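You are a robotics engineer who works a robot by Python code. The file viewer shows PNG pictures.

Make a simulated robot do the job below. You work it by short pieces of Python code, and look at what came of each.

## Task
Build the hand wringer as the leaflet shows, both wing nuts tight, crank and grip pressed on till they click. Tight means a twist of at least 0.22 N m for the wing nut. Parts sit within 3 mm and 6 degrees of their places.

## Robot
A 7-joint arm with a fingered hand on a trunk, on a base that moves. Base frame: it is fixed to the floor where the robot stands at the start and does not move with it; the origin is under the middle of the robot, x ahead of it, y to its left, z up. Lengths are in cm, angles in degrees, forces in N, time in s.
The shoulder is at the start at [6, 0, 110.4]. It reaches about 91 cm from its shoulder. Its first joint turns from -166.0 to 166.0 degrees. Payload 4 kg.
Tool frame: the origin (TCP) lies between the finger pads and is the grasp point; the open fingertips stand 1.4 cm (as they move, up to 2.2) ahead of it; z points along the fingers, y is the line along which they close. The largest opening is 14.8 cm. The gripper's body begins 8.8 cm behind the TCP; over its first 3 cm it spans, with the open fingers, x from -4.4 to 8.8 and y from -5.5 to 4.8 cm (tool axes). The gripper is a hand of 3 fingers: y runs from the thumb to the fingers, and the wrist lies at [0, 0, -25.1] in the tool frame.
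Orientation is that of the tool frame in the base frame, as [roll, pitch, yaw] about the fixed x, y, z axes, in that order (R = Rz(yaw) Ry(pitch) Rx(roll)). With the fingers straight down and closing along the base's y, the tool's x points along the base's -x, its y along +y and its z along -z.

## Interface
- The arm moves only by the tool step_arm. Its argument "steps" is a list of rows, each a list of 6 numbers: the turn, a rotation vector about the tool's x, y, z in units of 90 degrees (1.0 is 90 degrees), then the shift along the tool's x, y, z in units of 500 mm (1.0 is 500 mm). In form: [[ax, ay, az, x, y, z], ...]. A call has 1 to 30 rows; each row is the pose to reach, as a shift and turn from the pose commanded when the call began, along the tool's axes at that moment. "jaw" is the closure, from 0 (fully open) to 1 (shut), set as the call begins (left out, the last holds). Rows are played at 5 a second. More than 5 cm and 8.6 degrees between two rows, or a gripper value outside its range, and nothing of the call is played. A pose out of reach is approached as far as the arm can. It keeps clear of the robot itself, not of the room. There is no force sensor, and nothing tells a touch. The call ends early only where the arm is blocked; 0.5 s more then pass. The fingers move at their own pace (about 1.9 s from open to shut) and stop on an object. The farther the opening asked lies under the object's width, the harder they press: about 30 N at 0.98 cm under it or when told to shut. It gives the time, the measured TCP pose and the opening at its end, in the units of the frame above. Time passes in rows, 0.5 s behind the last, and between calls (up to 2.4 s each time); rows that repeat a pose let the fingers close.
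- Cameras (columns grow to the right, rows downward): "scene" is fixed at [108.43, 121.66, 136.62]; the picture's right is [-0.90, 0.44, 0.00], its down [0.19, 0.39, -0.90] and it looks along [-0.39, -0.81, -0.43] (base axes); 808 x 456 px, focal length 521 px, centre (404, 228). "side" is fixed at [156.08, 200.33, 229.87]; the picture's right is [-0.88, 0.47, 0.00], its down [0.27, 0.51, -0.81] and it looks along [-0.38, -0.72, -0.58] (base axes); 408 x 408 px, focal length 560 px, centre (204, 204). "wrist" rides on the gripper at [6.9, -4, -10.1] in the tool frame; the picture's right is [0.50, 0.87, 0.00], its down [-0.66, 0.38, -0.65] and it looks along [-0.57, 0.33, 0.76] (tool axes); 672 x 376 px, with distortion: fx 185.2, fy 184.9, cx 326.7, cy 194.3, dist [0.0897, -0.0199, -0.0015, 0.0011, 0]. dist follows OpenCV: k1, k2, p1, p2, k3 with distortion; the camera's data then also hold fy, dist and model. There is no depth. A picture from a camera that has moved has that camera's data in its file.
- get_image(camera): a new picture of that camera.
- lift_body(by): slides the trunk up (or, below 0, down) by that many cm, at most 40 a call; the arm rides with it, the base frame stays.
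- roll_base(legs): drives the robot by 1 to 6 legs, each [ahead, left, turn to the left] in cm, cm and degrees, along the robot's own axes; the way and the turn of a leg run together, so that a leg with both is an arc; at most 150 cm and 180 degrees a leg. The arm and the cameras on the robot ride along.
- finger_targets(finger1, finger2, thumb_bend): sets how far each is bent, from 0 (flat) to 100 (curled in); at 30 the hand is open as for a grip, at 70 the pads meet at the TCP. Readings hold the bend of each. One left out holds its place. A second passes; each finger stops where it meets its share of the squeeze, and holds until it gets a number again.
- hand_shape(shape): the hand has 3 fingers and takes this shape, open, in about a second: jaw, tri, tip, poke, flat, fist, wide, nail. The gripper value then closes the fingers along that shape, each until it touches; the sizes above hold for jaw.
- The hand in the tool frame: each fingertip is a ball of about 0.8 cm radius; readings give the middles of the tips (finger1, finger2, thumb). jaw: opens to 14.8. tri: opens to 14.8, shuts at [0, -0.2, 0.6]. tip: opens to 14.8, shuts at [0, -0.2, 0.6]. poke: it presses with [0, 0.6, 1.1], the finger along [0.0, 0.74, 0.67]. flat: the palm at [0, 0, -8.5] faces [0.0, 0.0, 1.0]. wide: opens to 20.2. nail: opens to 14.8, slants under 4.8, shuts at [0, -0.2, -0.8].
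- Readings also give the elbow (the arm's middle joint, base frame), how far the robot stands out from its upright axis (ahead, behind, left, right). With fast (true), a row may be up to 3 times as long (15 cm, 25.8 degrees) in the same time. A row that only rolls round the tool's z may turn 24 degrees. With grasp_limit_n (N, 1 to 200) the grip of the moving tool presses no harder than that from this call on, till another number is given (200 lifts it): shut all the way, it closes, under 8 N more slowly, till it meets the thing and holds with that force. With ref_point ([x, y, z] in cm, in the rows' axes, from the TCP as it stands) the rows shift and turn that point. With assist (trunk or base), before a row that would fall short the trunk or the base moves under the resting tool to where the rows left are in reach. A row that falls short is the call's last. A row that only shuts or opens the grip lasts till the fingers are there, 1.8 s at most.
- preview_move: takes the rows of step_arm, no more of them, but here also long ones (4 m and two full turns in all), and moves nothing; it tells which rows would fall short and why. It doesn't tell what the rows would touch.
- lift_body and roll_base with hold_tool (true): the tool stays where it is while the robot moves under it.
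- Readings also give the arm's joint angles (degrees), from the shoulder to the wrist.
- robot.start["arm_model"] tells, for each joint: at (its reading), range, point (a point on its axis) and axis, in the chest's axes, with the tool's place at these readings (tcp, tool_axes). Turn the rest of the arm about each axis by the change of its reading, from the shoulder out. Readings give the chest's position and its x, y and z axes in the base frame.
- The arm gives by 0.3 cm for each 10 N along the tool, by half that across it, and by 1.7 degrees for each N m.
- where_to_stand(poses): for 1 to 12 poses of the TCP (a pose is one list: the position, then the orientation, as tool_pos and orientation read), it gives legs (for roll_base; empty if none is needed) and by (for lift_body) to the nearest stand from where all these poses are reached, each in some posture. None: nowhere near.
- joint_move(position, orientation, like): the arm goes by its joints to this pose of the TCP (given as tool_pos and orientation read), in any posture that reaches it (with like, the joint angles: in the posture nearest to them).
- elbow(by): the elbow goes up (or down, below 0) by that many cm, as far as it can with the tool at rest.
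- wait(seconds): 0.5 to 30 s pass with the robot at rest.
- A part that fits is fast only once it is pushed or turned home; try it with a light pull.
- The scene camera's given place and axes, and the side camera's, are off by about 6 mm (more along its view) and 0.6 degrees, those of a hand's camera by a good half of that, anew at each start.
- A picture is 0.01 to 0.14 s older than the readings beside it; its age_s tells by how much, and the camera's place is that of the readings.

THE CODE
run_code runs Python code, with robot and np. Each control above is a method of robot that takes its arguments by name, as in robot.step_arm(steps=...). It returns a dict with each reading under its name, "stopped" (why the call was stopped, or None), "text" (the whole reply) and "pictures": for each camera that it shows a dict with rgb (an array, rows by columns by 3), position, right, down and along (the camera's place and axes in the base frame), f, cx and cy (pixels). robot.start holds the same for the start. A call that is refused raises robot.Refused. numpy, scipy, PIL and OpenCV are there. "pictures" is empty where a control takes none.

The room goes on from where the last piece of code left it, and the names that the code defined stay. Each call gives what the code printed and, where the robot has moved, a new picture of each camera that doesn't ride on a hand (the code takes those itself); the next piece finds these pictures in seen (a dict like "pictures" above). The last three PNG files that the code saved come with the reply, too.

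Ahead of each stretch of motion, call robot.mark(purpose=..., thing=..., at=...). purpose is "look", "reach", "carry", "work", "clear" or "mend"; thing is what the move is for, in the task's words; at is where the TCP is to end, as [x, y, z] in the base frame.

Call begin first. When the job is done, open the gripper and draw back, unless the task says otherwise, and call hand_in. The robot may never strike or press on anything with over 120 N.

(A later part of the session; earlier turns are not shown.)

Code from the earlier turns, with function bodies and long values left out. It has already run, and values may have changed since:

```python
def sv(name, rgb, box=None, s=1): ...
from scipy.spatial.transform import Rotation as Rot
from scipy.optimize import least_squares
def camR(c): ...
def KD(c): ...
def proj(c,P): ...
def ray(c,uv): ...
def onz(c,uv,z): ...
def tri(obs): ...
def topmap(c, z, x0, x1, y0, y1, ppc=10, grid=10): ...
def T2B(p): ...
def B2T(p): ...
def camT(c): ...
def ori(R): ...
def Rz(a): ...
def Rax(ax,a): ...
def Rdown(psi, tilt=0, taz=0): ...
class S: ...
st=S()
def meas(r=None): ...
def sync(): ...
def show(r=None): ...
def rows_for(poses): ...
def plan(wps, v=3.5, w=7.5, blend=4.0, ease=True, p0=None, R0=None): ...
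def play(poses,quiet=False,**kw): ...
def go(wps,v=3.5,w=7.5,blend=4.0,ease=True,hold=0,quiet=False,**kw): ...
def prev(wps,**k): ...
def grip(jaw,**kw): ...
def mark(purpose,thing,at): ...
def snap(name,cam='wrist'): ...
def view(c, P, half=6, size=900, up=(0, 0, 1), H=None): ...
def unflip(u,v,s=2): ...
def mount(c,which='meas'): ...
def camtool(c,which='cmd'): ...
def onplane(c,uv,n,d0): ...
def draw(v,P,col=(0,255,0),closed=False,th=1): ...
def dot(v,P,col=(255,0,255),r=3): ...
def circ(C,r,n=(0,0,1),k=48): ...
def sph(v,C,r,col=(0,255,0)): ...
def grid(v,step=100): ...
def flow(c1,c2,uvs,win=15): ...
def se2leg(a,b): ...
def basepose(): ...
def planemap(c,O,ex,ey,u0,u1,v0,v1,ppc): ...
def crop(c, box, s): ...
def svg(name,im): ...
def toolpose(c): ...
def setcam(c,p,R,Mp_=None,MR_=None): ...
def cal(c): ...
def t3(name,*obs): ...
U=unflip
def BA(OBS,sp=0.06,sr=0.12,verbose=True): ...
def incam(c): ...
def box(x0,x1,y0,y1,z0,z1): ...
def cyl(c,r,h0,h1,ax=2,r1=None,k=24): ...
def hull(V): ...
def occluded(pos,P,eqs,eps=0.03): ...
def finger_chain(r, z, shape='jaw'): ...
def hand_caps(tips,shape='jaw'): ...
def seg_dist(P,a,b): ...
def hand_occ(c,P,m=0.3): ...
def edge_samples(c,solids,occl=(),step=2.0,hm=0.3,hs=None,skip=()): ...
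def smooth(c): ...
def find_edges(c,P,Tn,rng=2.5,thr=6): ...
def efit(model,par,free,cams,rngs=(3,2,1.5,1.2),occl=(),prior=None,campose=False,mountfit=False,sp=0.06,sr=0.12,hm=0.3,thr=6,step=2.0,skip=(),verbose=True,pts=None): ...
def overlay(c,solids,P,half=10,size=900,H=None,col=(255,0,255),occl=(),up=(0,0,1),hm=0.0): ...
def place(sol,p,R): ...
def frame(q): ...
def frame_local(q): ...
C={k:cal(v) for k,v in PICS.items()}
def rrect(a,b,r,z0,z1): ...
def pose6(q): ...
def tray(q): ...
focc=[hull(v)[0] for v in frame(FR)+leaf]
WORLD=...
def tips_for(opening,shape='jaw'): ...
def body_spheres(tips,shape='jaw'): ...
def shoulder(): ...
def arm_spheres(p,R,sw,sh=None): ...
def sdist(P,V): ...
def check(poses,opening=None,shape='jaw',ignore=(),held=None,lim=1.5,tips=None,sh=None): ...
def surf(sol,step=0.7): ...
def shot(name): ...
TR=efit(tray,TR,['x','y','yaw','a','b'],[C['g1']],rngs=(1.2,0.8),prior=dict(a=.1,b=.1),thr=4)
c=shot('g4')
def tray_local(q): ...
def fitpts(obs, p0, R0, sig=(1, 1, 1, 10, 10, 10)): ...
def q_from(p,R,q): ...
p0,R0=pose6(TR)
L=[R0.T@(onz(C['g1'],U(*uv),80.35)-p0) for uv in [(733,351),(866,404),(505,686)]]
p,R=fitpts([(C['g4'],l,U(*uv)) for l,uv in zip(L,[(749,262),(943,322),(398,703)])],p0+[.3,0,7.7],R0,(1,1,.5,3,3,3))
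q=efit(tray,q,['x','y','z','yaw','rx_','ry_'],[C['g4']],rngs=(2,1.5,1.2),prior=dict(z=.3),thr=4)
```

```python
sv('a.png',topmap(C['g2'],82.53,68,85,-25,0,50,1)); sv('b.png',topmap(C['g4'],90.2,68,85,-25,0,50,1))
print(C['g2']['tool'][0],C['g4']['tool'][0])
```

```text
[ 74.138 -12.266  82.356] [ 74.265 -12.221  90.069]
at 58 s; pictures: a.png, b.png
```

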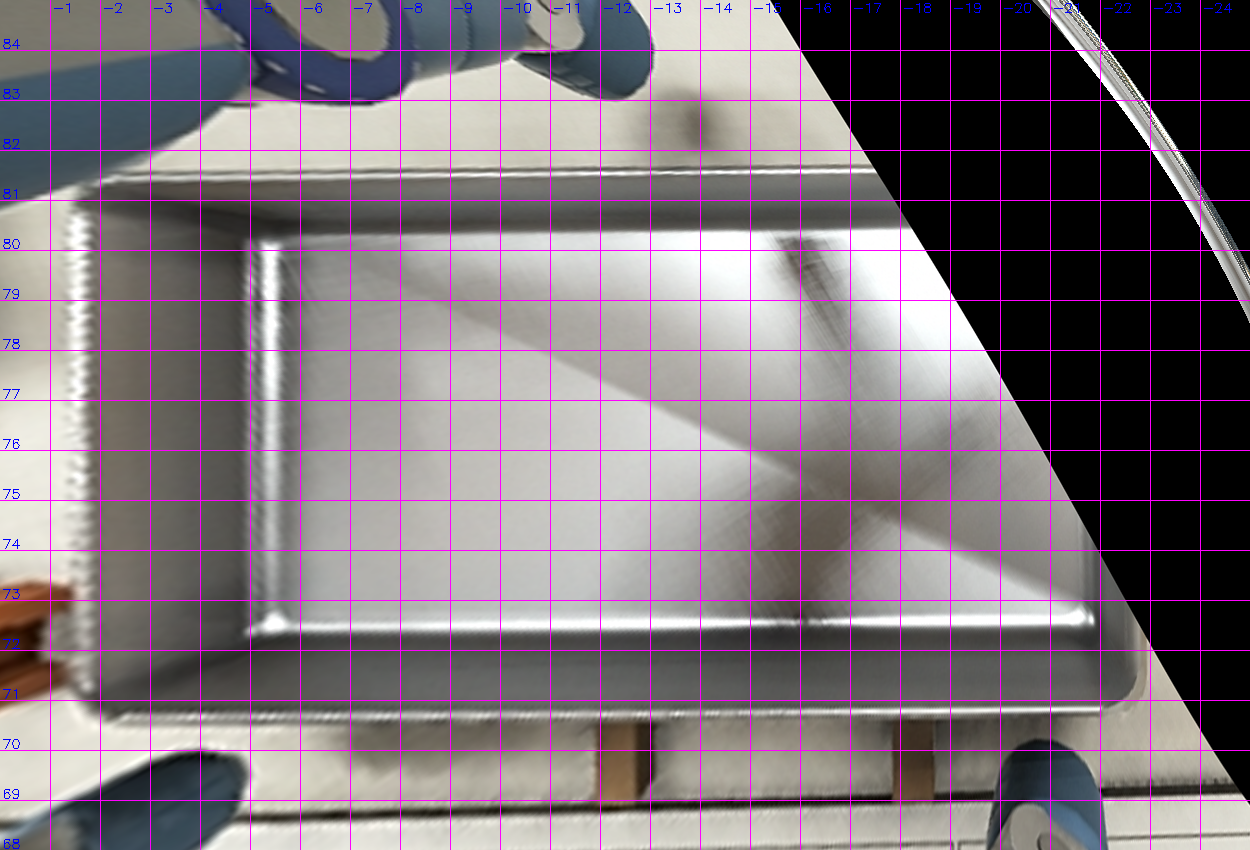

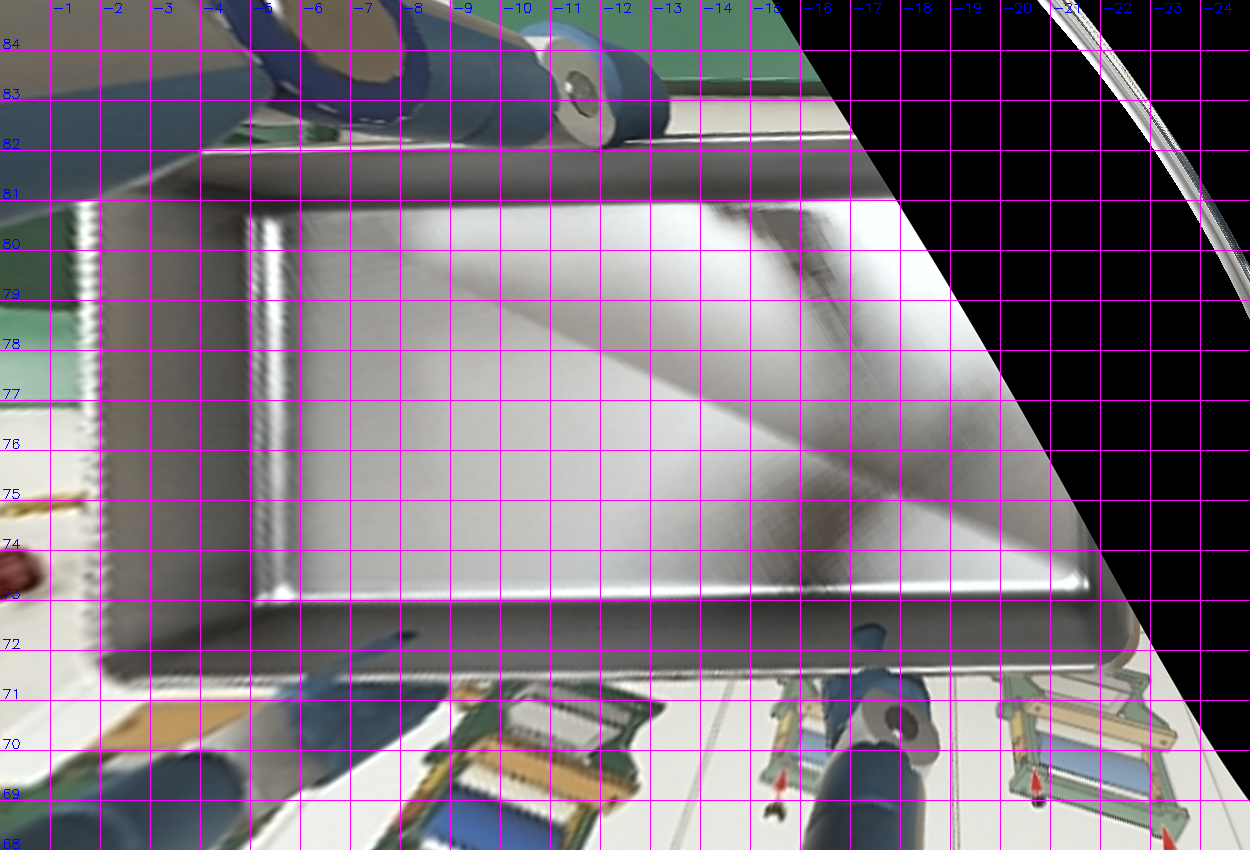

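```python
def to_tool(sol,p,R): return [(V-p)@R for V in sol]
q=dict(TR); q.update(x=76.8,y=-12.25,z=87.5,yaw=1.2)
held=surf(to_tool(tray(q),*C['g4']['tool']),1.5)
del WORLD['tray']
wp=[([76.5,-10,108],Rdown(90.3)),([79.9,20.05,109],Rdown(90)),([79.9,20.05,101],None),([79.9,20.05,86],None)]
ps=plan(wp,v=3.2,blend=5); check(ps,held=held,lim=2)
play(ps); print(st.last['fingertips'])
c=shot('g5'); sv('a.png',c['rgb'][::-1,::-1],s=2)
sv('b.png',topmap(c,86.05,74,91,7,32,50,1))
print(c['tool'][0])
```

```text
clearance: frame-held 1.16 at [ 79.8  19.5 106.9]
t=63.1 T-pos [79.82 20.07 86.04] err [-0.08  0.02  0.04] rot err [0.  0.3 0. ] open 12.88 bend [43.0, 40.0, 33.0] J [-16.9, 30.2, -9.4, 121.2, 9.6, 29.0, 0.3] stopped: None
[[4.73, 3.27, 0.93], [-5.37, 3.39, 0.85], [-0.03, -8.6, 0.36]]
[79.84  20.058 86.109]
at 63 s; pictures: scene, side, a.png, b.png
```

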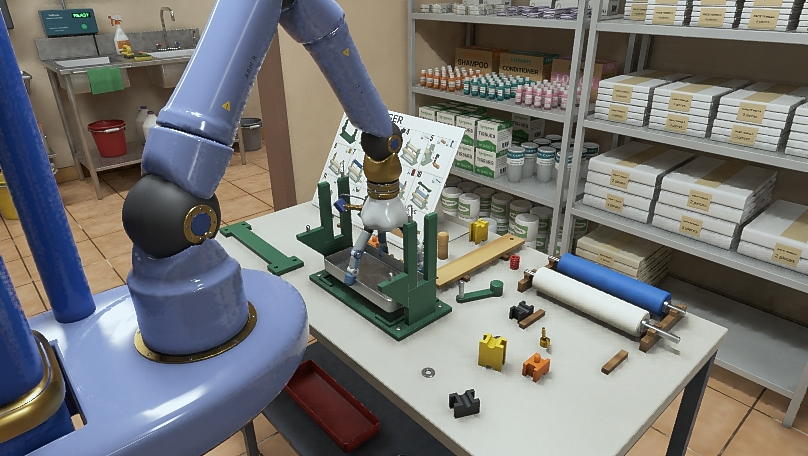

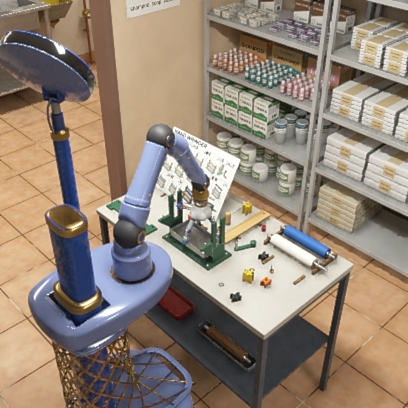

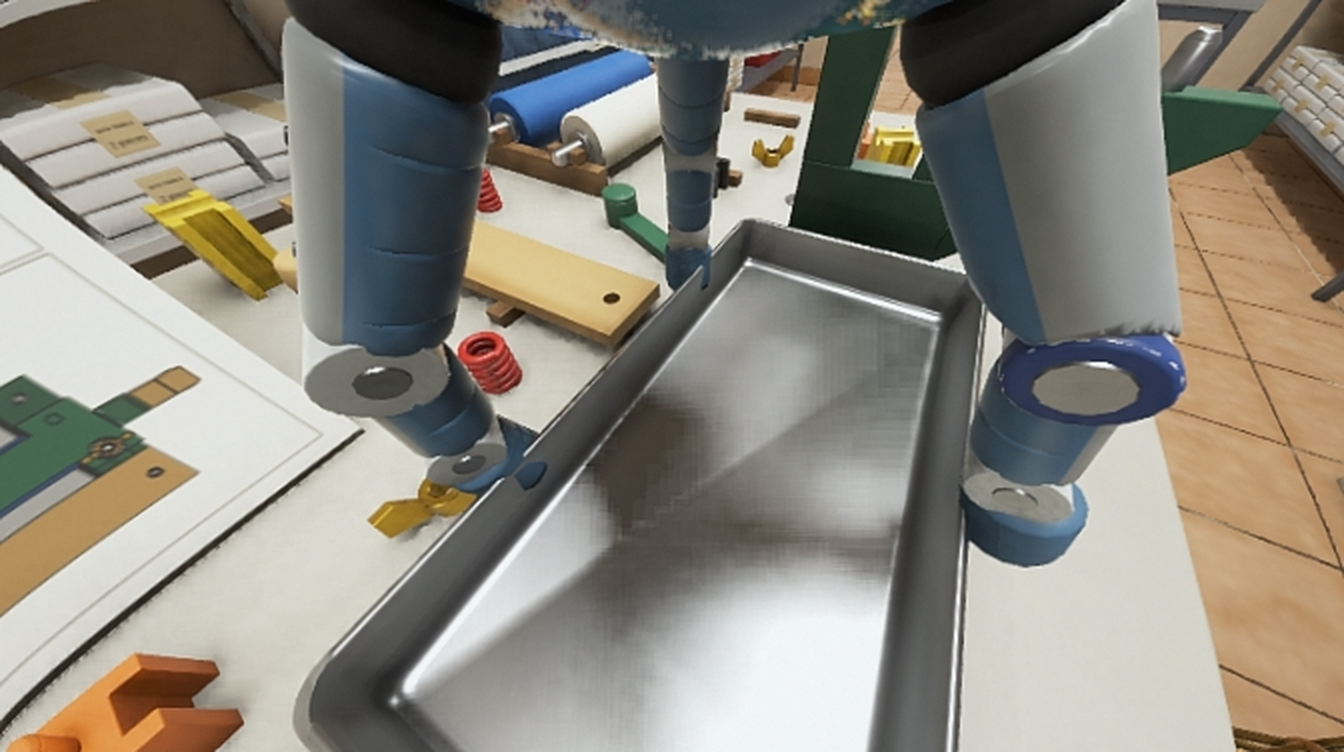

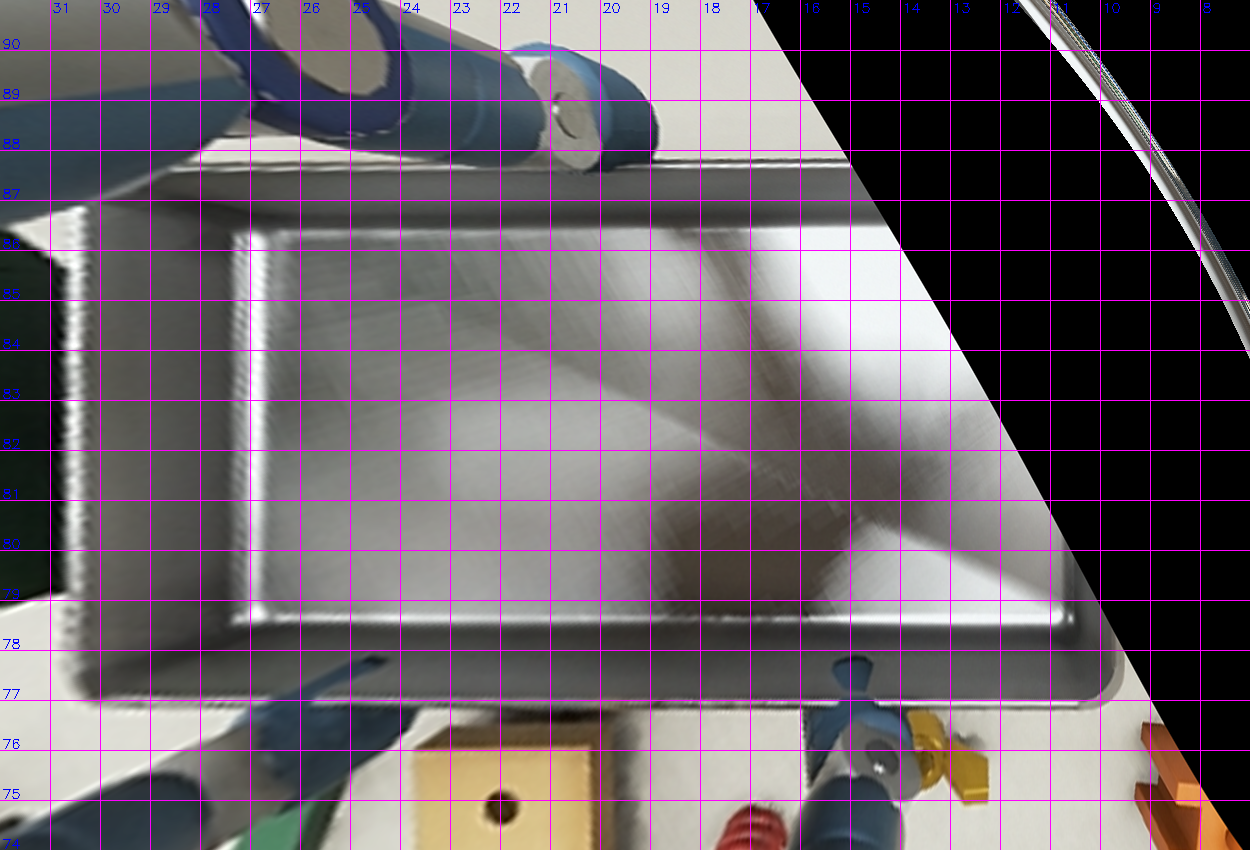

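```python
go([([79.98,20.0,84.4],Rdown(90.4)),([79.98,20.0,83.55],None)],v=0.7,blend=0,ease=False)
print(st.last['fingertips'])
c=shot('g6'); sv('a.png',topmap(c,83.75,74,91,7,32,50,1))
```

```text
t=64.4 T-pos [79.93 20.2  83.92] err [-0.05  0.2   0.37] rot err [0.2 0.1 0.1] open 12.8 bend [43.0, 40.0, 33.0] J [-16.0, 33.6, -8.3, 121.1, 10.2, 25.9, -0.7] stopped: None
[[4.73, 3.27, 0.93], [-5.37, 3.39, 0.85], [-0.08, -8.57, 0.29]]
at 64 s; pictures: scene, side, a.png
```

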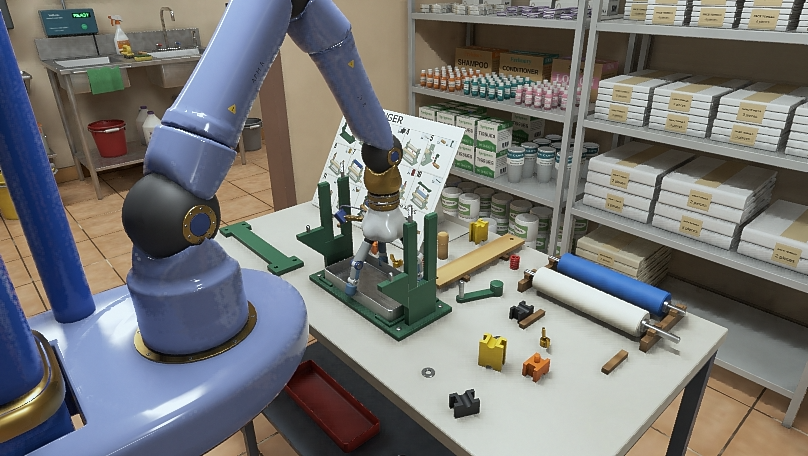

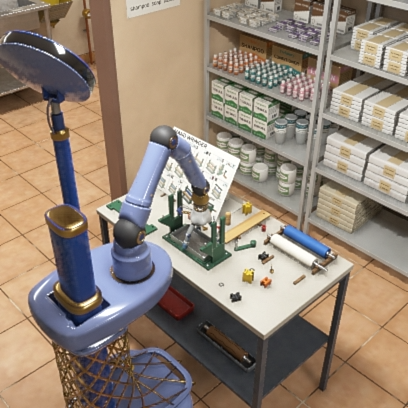

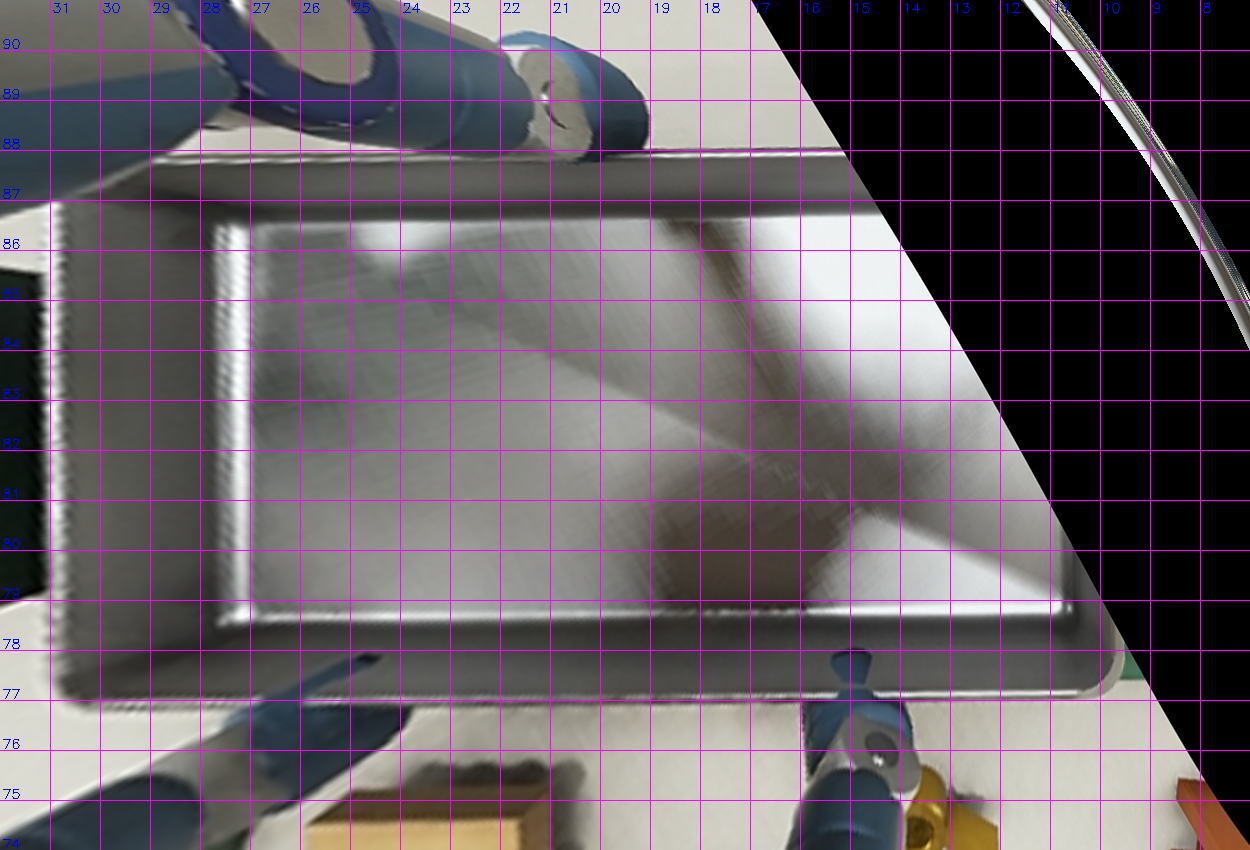

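```python
mark('clear','drip tray',[79.9,20,92])
play([(st.p+[0,0,0.3],st.R)],jaw=0.14); print(st.last['fingertips'])
c=shot('g7'); sv('c.png',topmap(c,83.75,74,91,7,32,50,1))
q=dict(TR); q.update(x=82.41,y=20.05,z=81.23,yaw=0.6); WORLD['tray']=tray(q)
def disc(c,r,z,k=16): return cyl(c,r,z-0.001,z+0.004,k=k)
def board_local(q): return [box(-q['a'],q['a'],-q['b'],q['b'],-q['h'],0)]+[disc((q['hx'],s*q['hy']),q['hr'],0) for s in (-1,1)]
def board(q): return place(board_local(q),*pose6(q))
BD=dict(x=58.9,y=25.25,z=82.05,yaw=90.7,a=2.5,b=14.1,h=1.0,hx=0,hy=12.5,hr=0.42)
names=['b1','b2r','b3','b4','f1','f7','g5','g1']
oc=focc+[hull(v)[0] for k in ('grip','spr1','spr2') for v in WORLD[k]]
BD=efit(board,BD,list(BD),[C[k] for k in names],rngs=(3,2,1.5,1),occl=oc,step=1.5)
sv('a.png',np.concatenate([overlay(C['f1'],board(BD),[59,25,82],16,1400,H=500,up=(0,1,0))['rgb'],overlay(C['b2r'],board(BD),[52,25,82],14,1400,H=500,up=(0,1,0))['rgb']]))
```

```text
t=65.1 T-pos [79.91 20.2  83.95] err [-0.07  0.2   0.1 ] rot err [0.1 0.2 0.1] open 13.69 bend [41.0, 38.0, 31.0] J [-15.8, 33.4, -8.2, 121.2, 10.2, 25.7, -0.8] stopped: None
[[4.91, 3.55, 0.92], [-5.57, 3.6, 0.92], [-0.08, -8.87, 0.27]]
x=58.863(0.01) y=25.269(0.01) z=82.086(0.01) yaw=90.773(0.05) a=2.474(0.01) b=14.157(0.01) h=0.945(0.03) hx=0.063(0.02) hy=12.484(0.02) hr=0.469(0.02)
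   b1 305 med|e|=0.30 
   b2r 276 med|e|=0.25 
   b3 115 med|e|=0.34 
   b4 113 med|e|=0.41 
   f1 282 med|e|=0.31 
   f7 200 med|e|=0.28 
   g5 151 med|e|=0.15 
   g1 119 med|e|=0.32
at 65 s; pictures: scene, side, c.png, a.png
```

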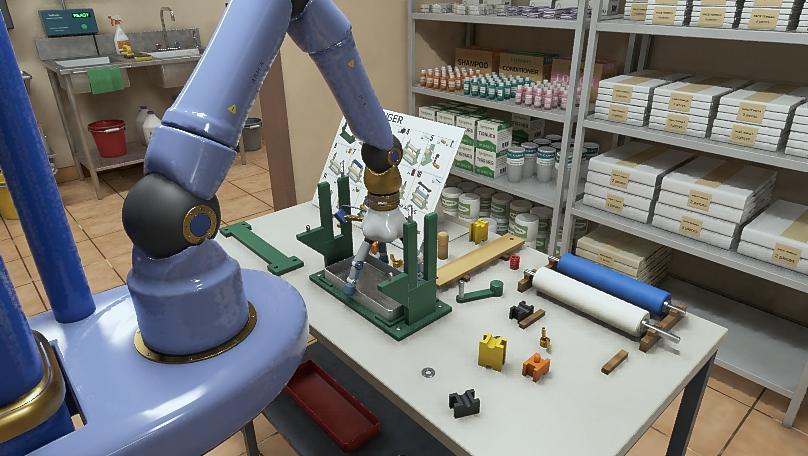

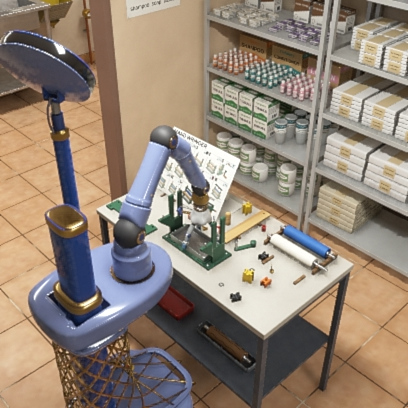

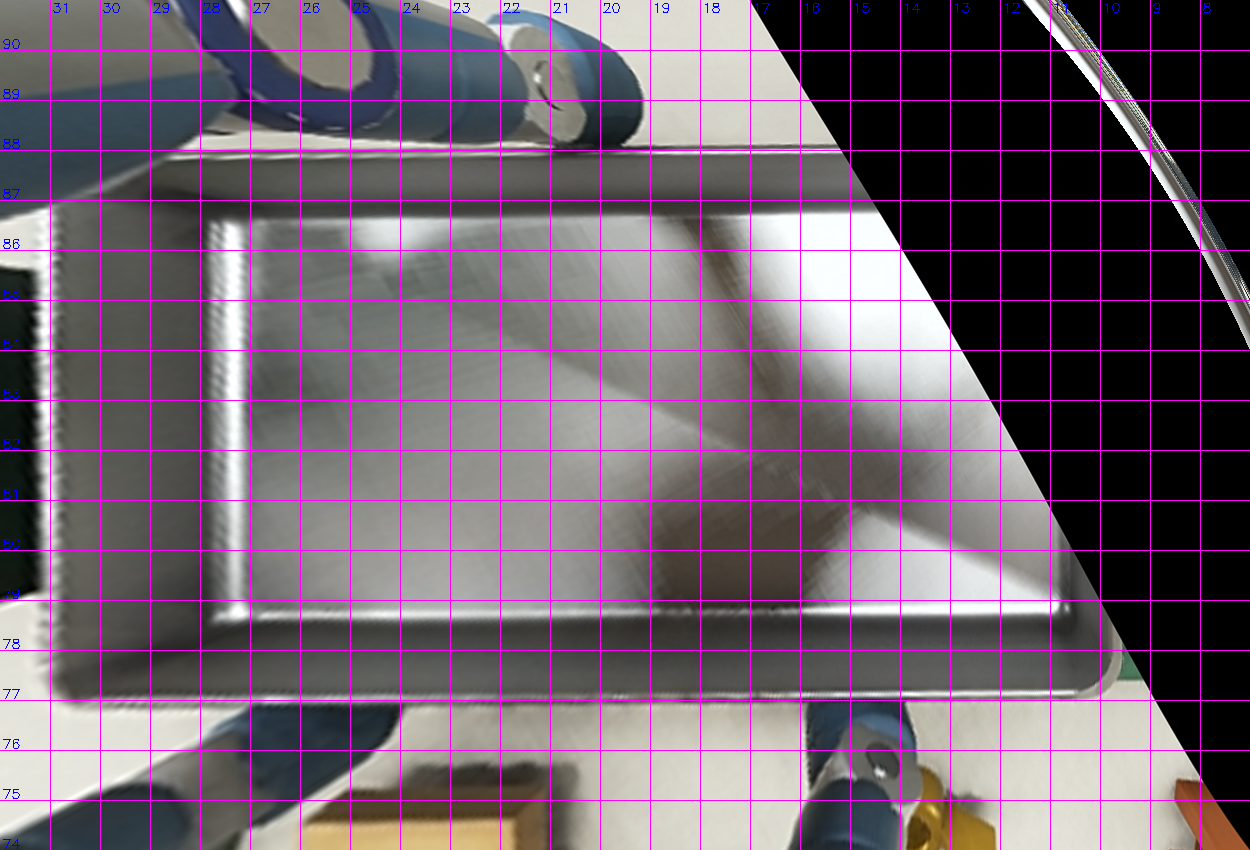

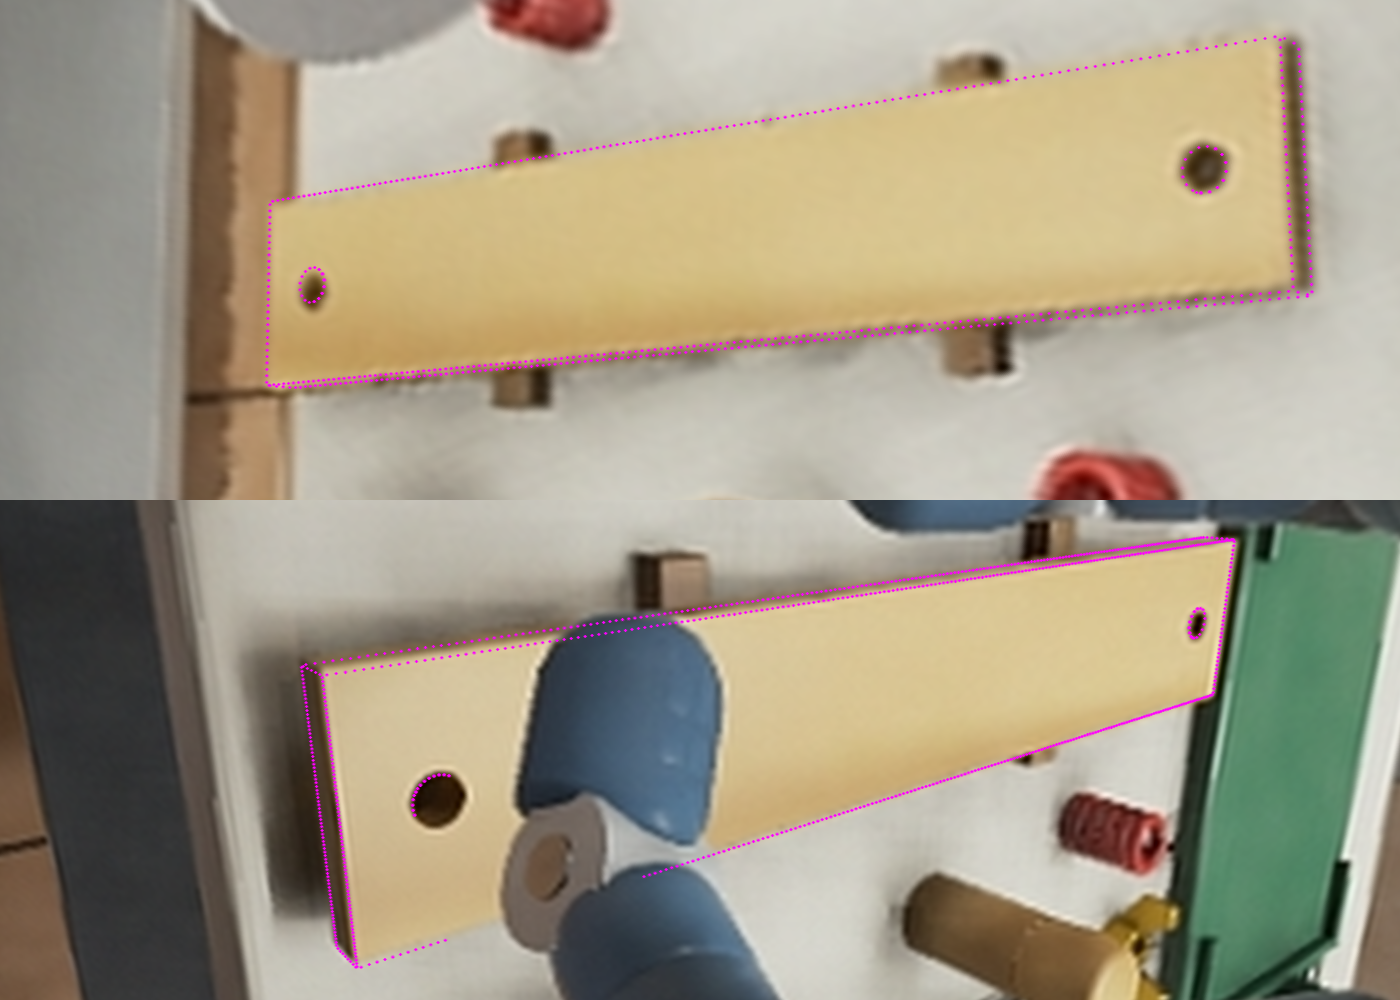

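```python
BD.update(a=2.5,b=14.16,h=1.0,hx=0,hy=12.5,hr=.45,z=82.06); WORLD['board']=[board(BD)[0]]
mark('reach','feed board',[58.87,24.2,82.2])
ps=plan([([79.9,20.1,89],None)],v=3); check(ps,17.4,ignore=['tray']); play(ps); print(st.last['fingertips'])
c=shot('g8')
wp=[([74,21.5,96],Rdown(110)),([62,24.2,95],Rdown(175)),([58.87,24.2,89],Rdown(180.77))]
ps=plan(wp,v=3.2,blend=5); check(ps,12,lim=2); check(ps[:4],17,lim=2); check(plan([([58.87,24.2,82.2],None)],p0=ps[-1][0],R0=ps[-1][1]),9.2,ignore=['table']); prev(wp+[([58.87,24.2,82.2],None)])
sv('a.png',c['rgb'][::-1,::-1],s=2)
```

```text
clearance: all over 1.5
t=66.4 T-pos [79.95 20.17 89.11] err [0.05 0.07 0.11] rot err [-0.   0.3  0.1] open 17.19 bend [20.0, 19.0, 14.0] J [-17.5, 25.8, -10.3, 121.0, 8.0, 33.5, 1.0] stopped: None
[[8.14, 4.69, -0.08], [-8.23, 4.76, -0.13], [-0.02, -9.43, -0.17]]
clearance: all over 2.0
clearance: all over 2.0
clearance: board-f2distal 0.42 at [58.9 24.2 82.2]
every row is in reach
fingertips at the last pose, as now bent (base frame): [[59.9, 36.2, 82.4], [44.2, 31.7, 82.5], [48.2, 47.6, 82.5]]
at 66 s; pictures: scene, side, a.png
```

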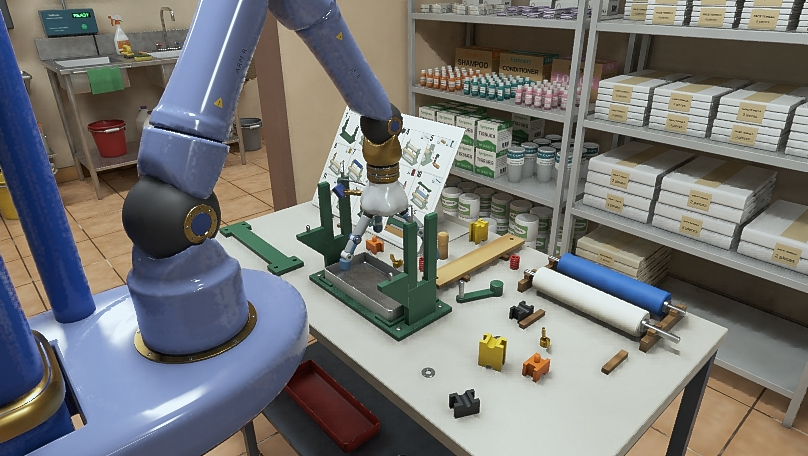

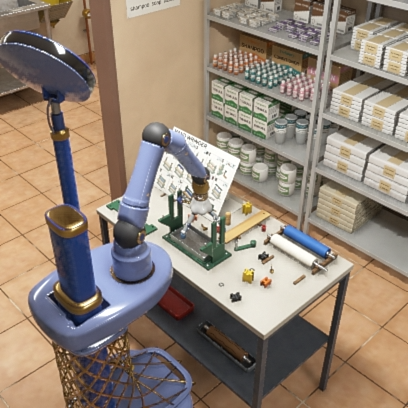

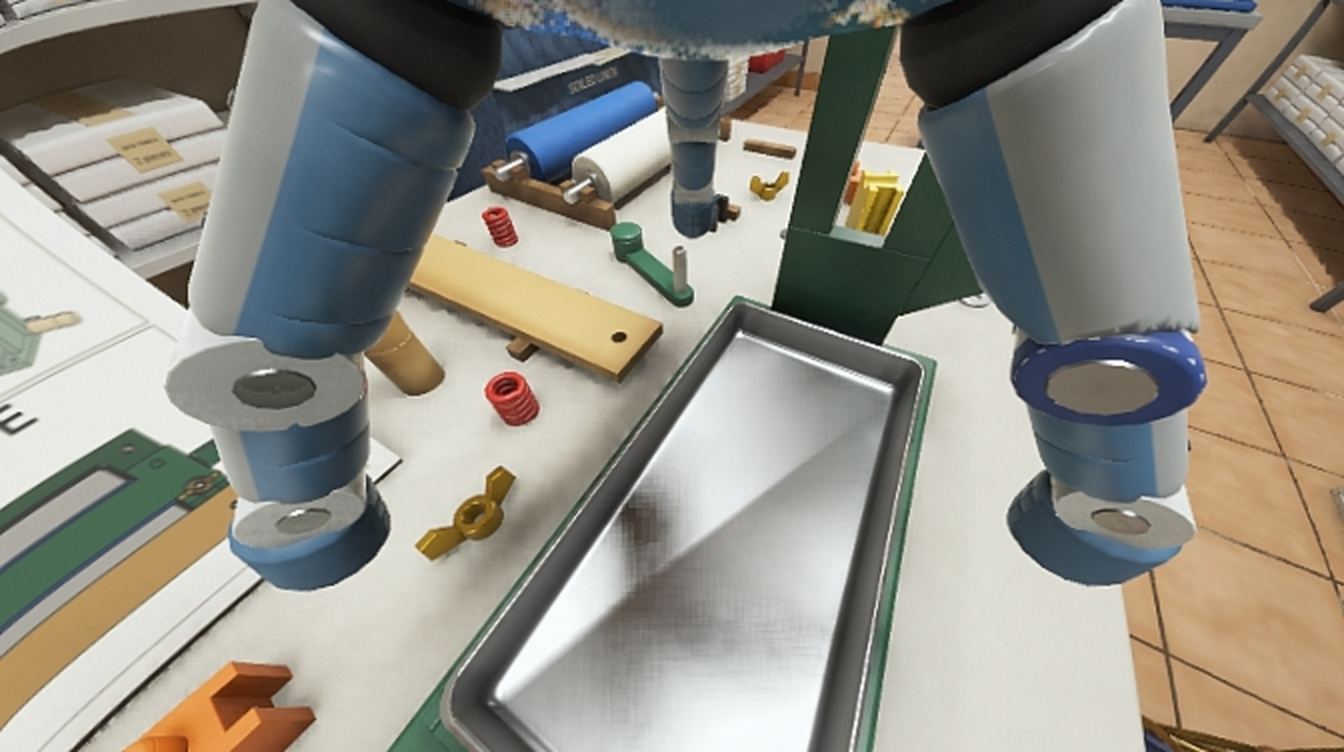

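```python
play(ps,jaw=0.53); print(st.last['fingertips'])
c=shot('h1'); sv('a.png',c['rgb'][::-1,::-1],s=2)
q=efit(board,BD,['x','y','yaw'],[c],rngs=(2,1.2),occl=oc,step=1.5)
```

```text
t=69.9 T-pos [58.83 24.21 88.99] err [-0.04  0.01 -0.01] rot err [-0.1 -0.   0.3] open 9.55 bend [44.0, 44.0, 44.0] J [2.9, 54.8, 9.0, 65.0, -8.3, 60.8, -84.7] stopped: None
[[4.81, 2.79, 0.61], [-4.86, 2.84, 0.55], [-0.02, -5.64, 0.61]]
x=58.931(0.04) y=25.153(0.01) yaw=91.196(0.05)
   h1 500 med|e|=0.21
at 70 s; pictures: scene, side, a.png
```

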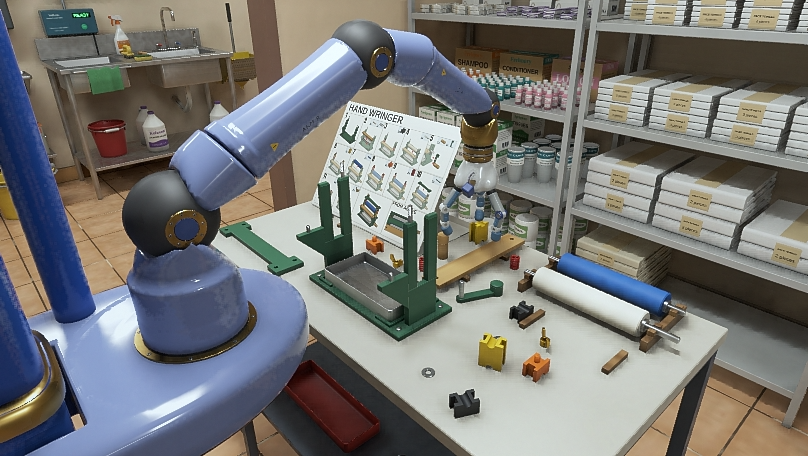

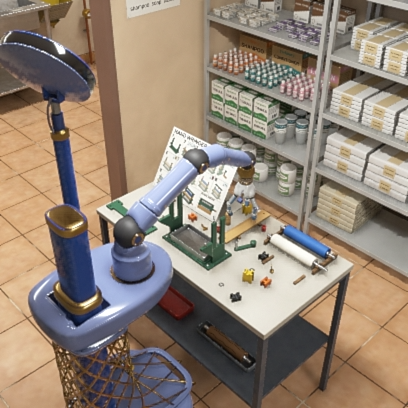

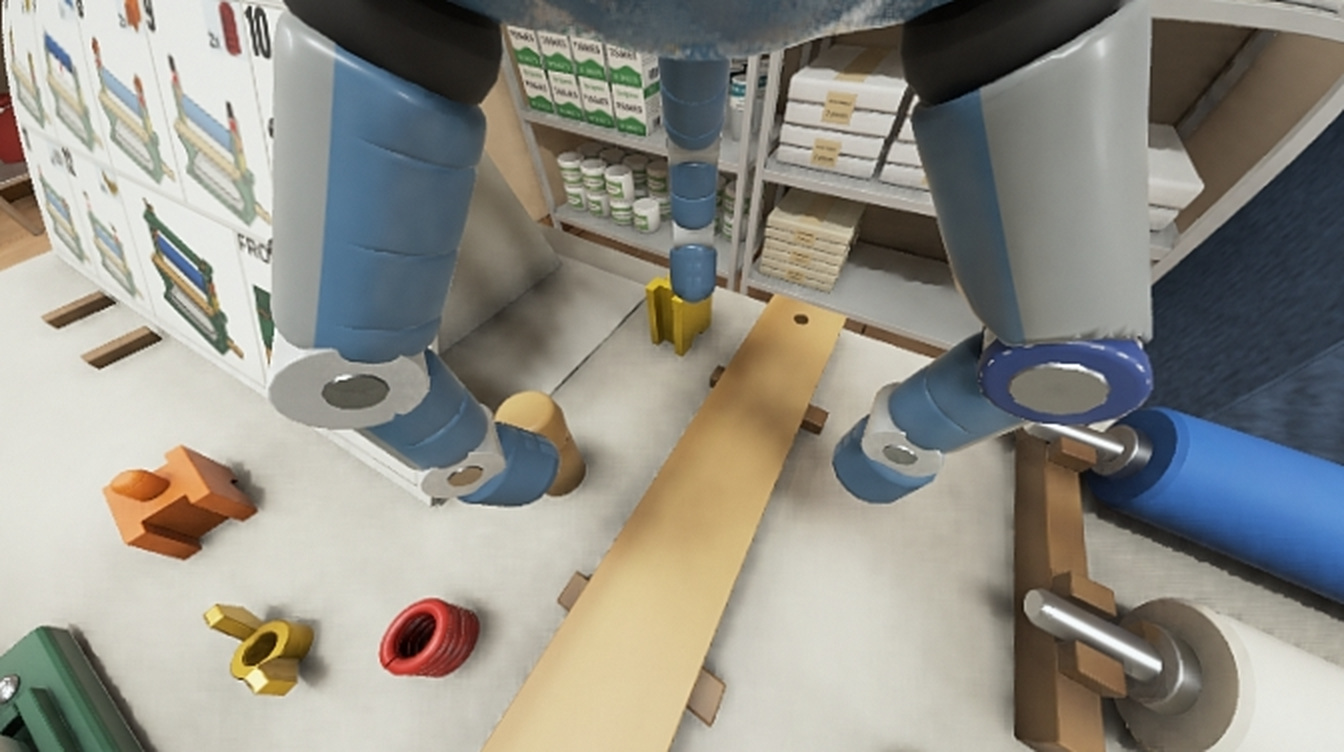

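```python
go([([58.9,24.1,82.2],Rdown(180.9))],v=2.0,jaw=0.555); print(st.last['fingertips'])
c=shot('h2')
play([(st.p,st.R)],jaw=0.85,grasp_limit_n=12); print(st.last['fingertips'])
c=shot('h3'); sv('a.png',c['rgb'][::-1,::-1],s=2)
q=efit(board,BD,['x','y','yaw'],[C['h2']],rngs=(2,1.2),occl=oc,step=1.5)
```

```text
t=71.3 T-pos [59.08 24.11 82.43] err [0.18 0.01 0.23] rot err [-0.2 -0.1 -0. ] open 8.89 bend [46.0, 46.0, 46.0] J [2.7, 61.0, 8.5, 65.6, -9.1, 54.0, -84.2] stopped: None
[[4.54, 2.68, 0.57], [-4.67, 2.57, 0.59], [0.0, -5.36, 0.57]]
t=72.4 T-pos [59.07 24.13 82.47] err [0.17 0.03 0.27] rot err [-0.2 -0.1 -0. ] open 6.23 bend [52.0, 57.0, 51.0] J [2.7, 61.0, 8.5, 65.6, -9.1, 53.9, -84.2] stopped: None
[[3.49, 1.92, 0.57], [-2.55, 1.81, 0.66], [0.02, -4.44, 0.67]]
x=58.722(0.04) y=25.111(0.00) yaw=91.187(0.03)
   h2 614 med|e|=0.17
at 72 s; pictures: scene, side, a.png
```

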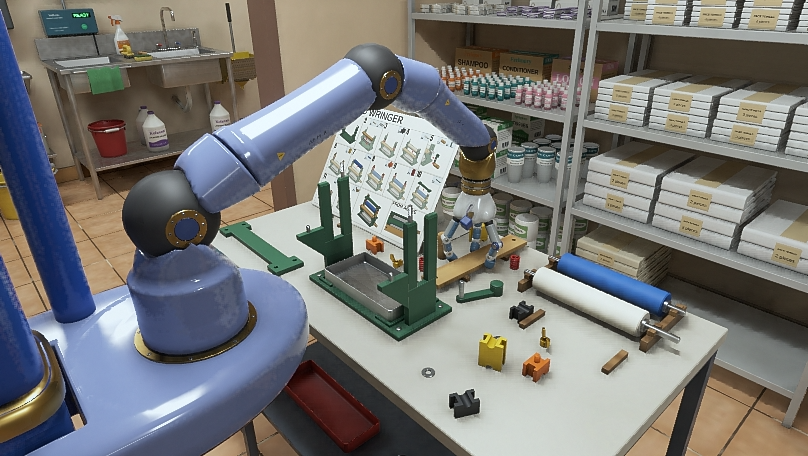

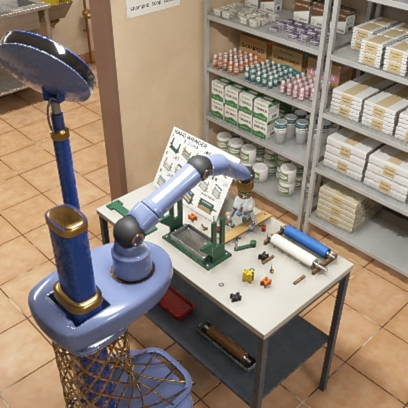

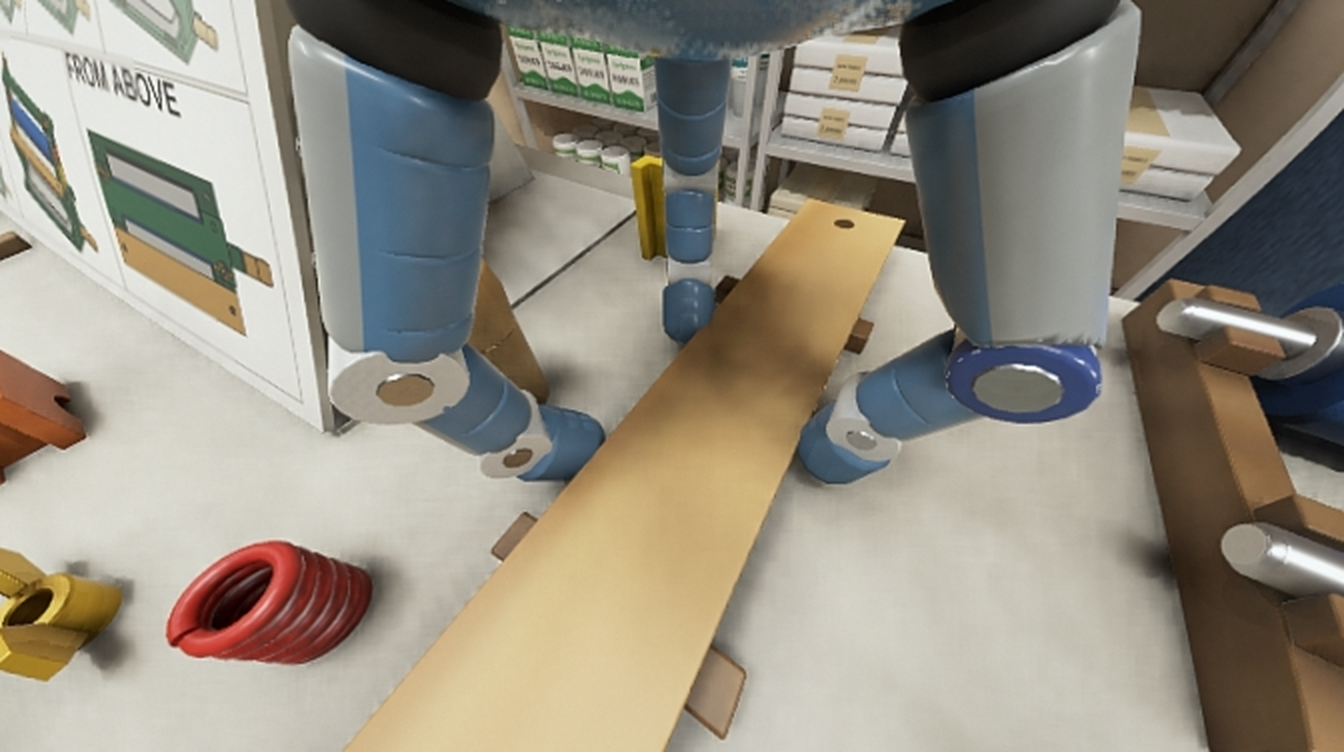

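```python
mark('carry','feed board',[88.1,20.1,93.2])
go([([59.2,24.3,90],None)],v=2.0); print(st.last['fingertips'])
c=shot('h4'); sv('a.png',c['rgb'][::-1,::-1],s=2)
def grabfit(model,q,cs,free=('x','y','z','yaw','rx_','ry_'),**k):
    q=dict(q); q.setdefault('rx_',0); q.setdefault('ry_',0)
    return efit(model,q,list(free),cs,**k)
p0,R0=pose6(BD)
p,R=fitpts([(c,l,U(*uv)) for l,uv in [((0,12.5,0),(844,223)),((2.5,14.16,0),(905,222)),((-2.5,14.16,0),(810,198))]],p0+[.2,.3,7.5],R0,(.3,1,.3,1,1,5))
q=grabfit(board,q_from(p,R,BD),[c],rngs=(8,5,3,2,1.2),step=1.5)
sv('b.png',overlay(c,board(q),[59,25,89.5],20,1400,H=700,up=(0,1,0))['rgb'])
```

```text
t=74.1 T-pos [59.38 24.41 90.08] err [0.18 0.11 0.08] rot err [-0.2 -0.1 -0. ] open 5.71 bend [60.0, 61.0, 52.0] J [3.5, 53.0, 9.5, 66.5, -8.5, 61.0, -84.6] stopped: None
[[2.12, 1.77, 0.39], [-1.88, 1.78, 0.37], [-0.01, -4.25, 0.59]]
resid [-0.1 -0.3  0.   0.2  0.1  0. ]
x=59.079(0.16) y=25.549(0.01) z=90.793(0.05) yaw=90.815(0.06) rx_=-2.892(0.19) ry_=1.767(0.95)
   h4 271 med|e|=0.27
at 74 s; pictures: scene, side, a.png, b.png
```

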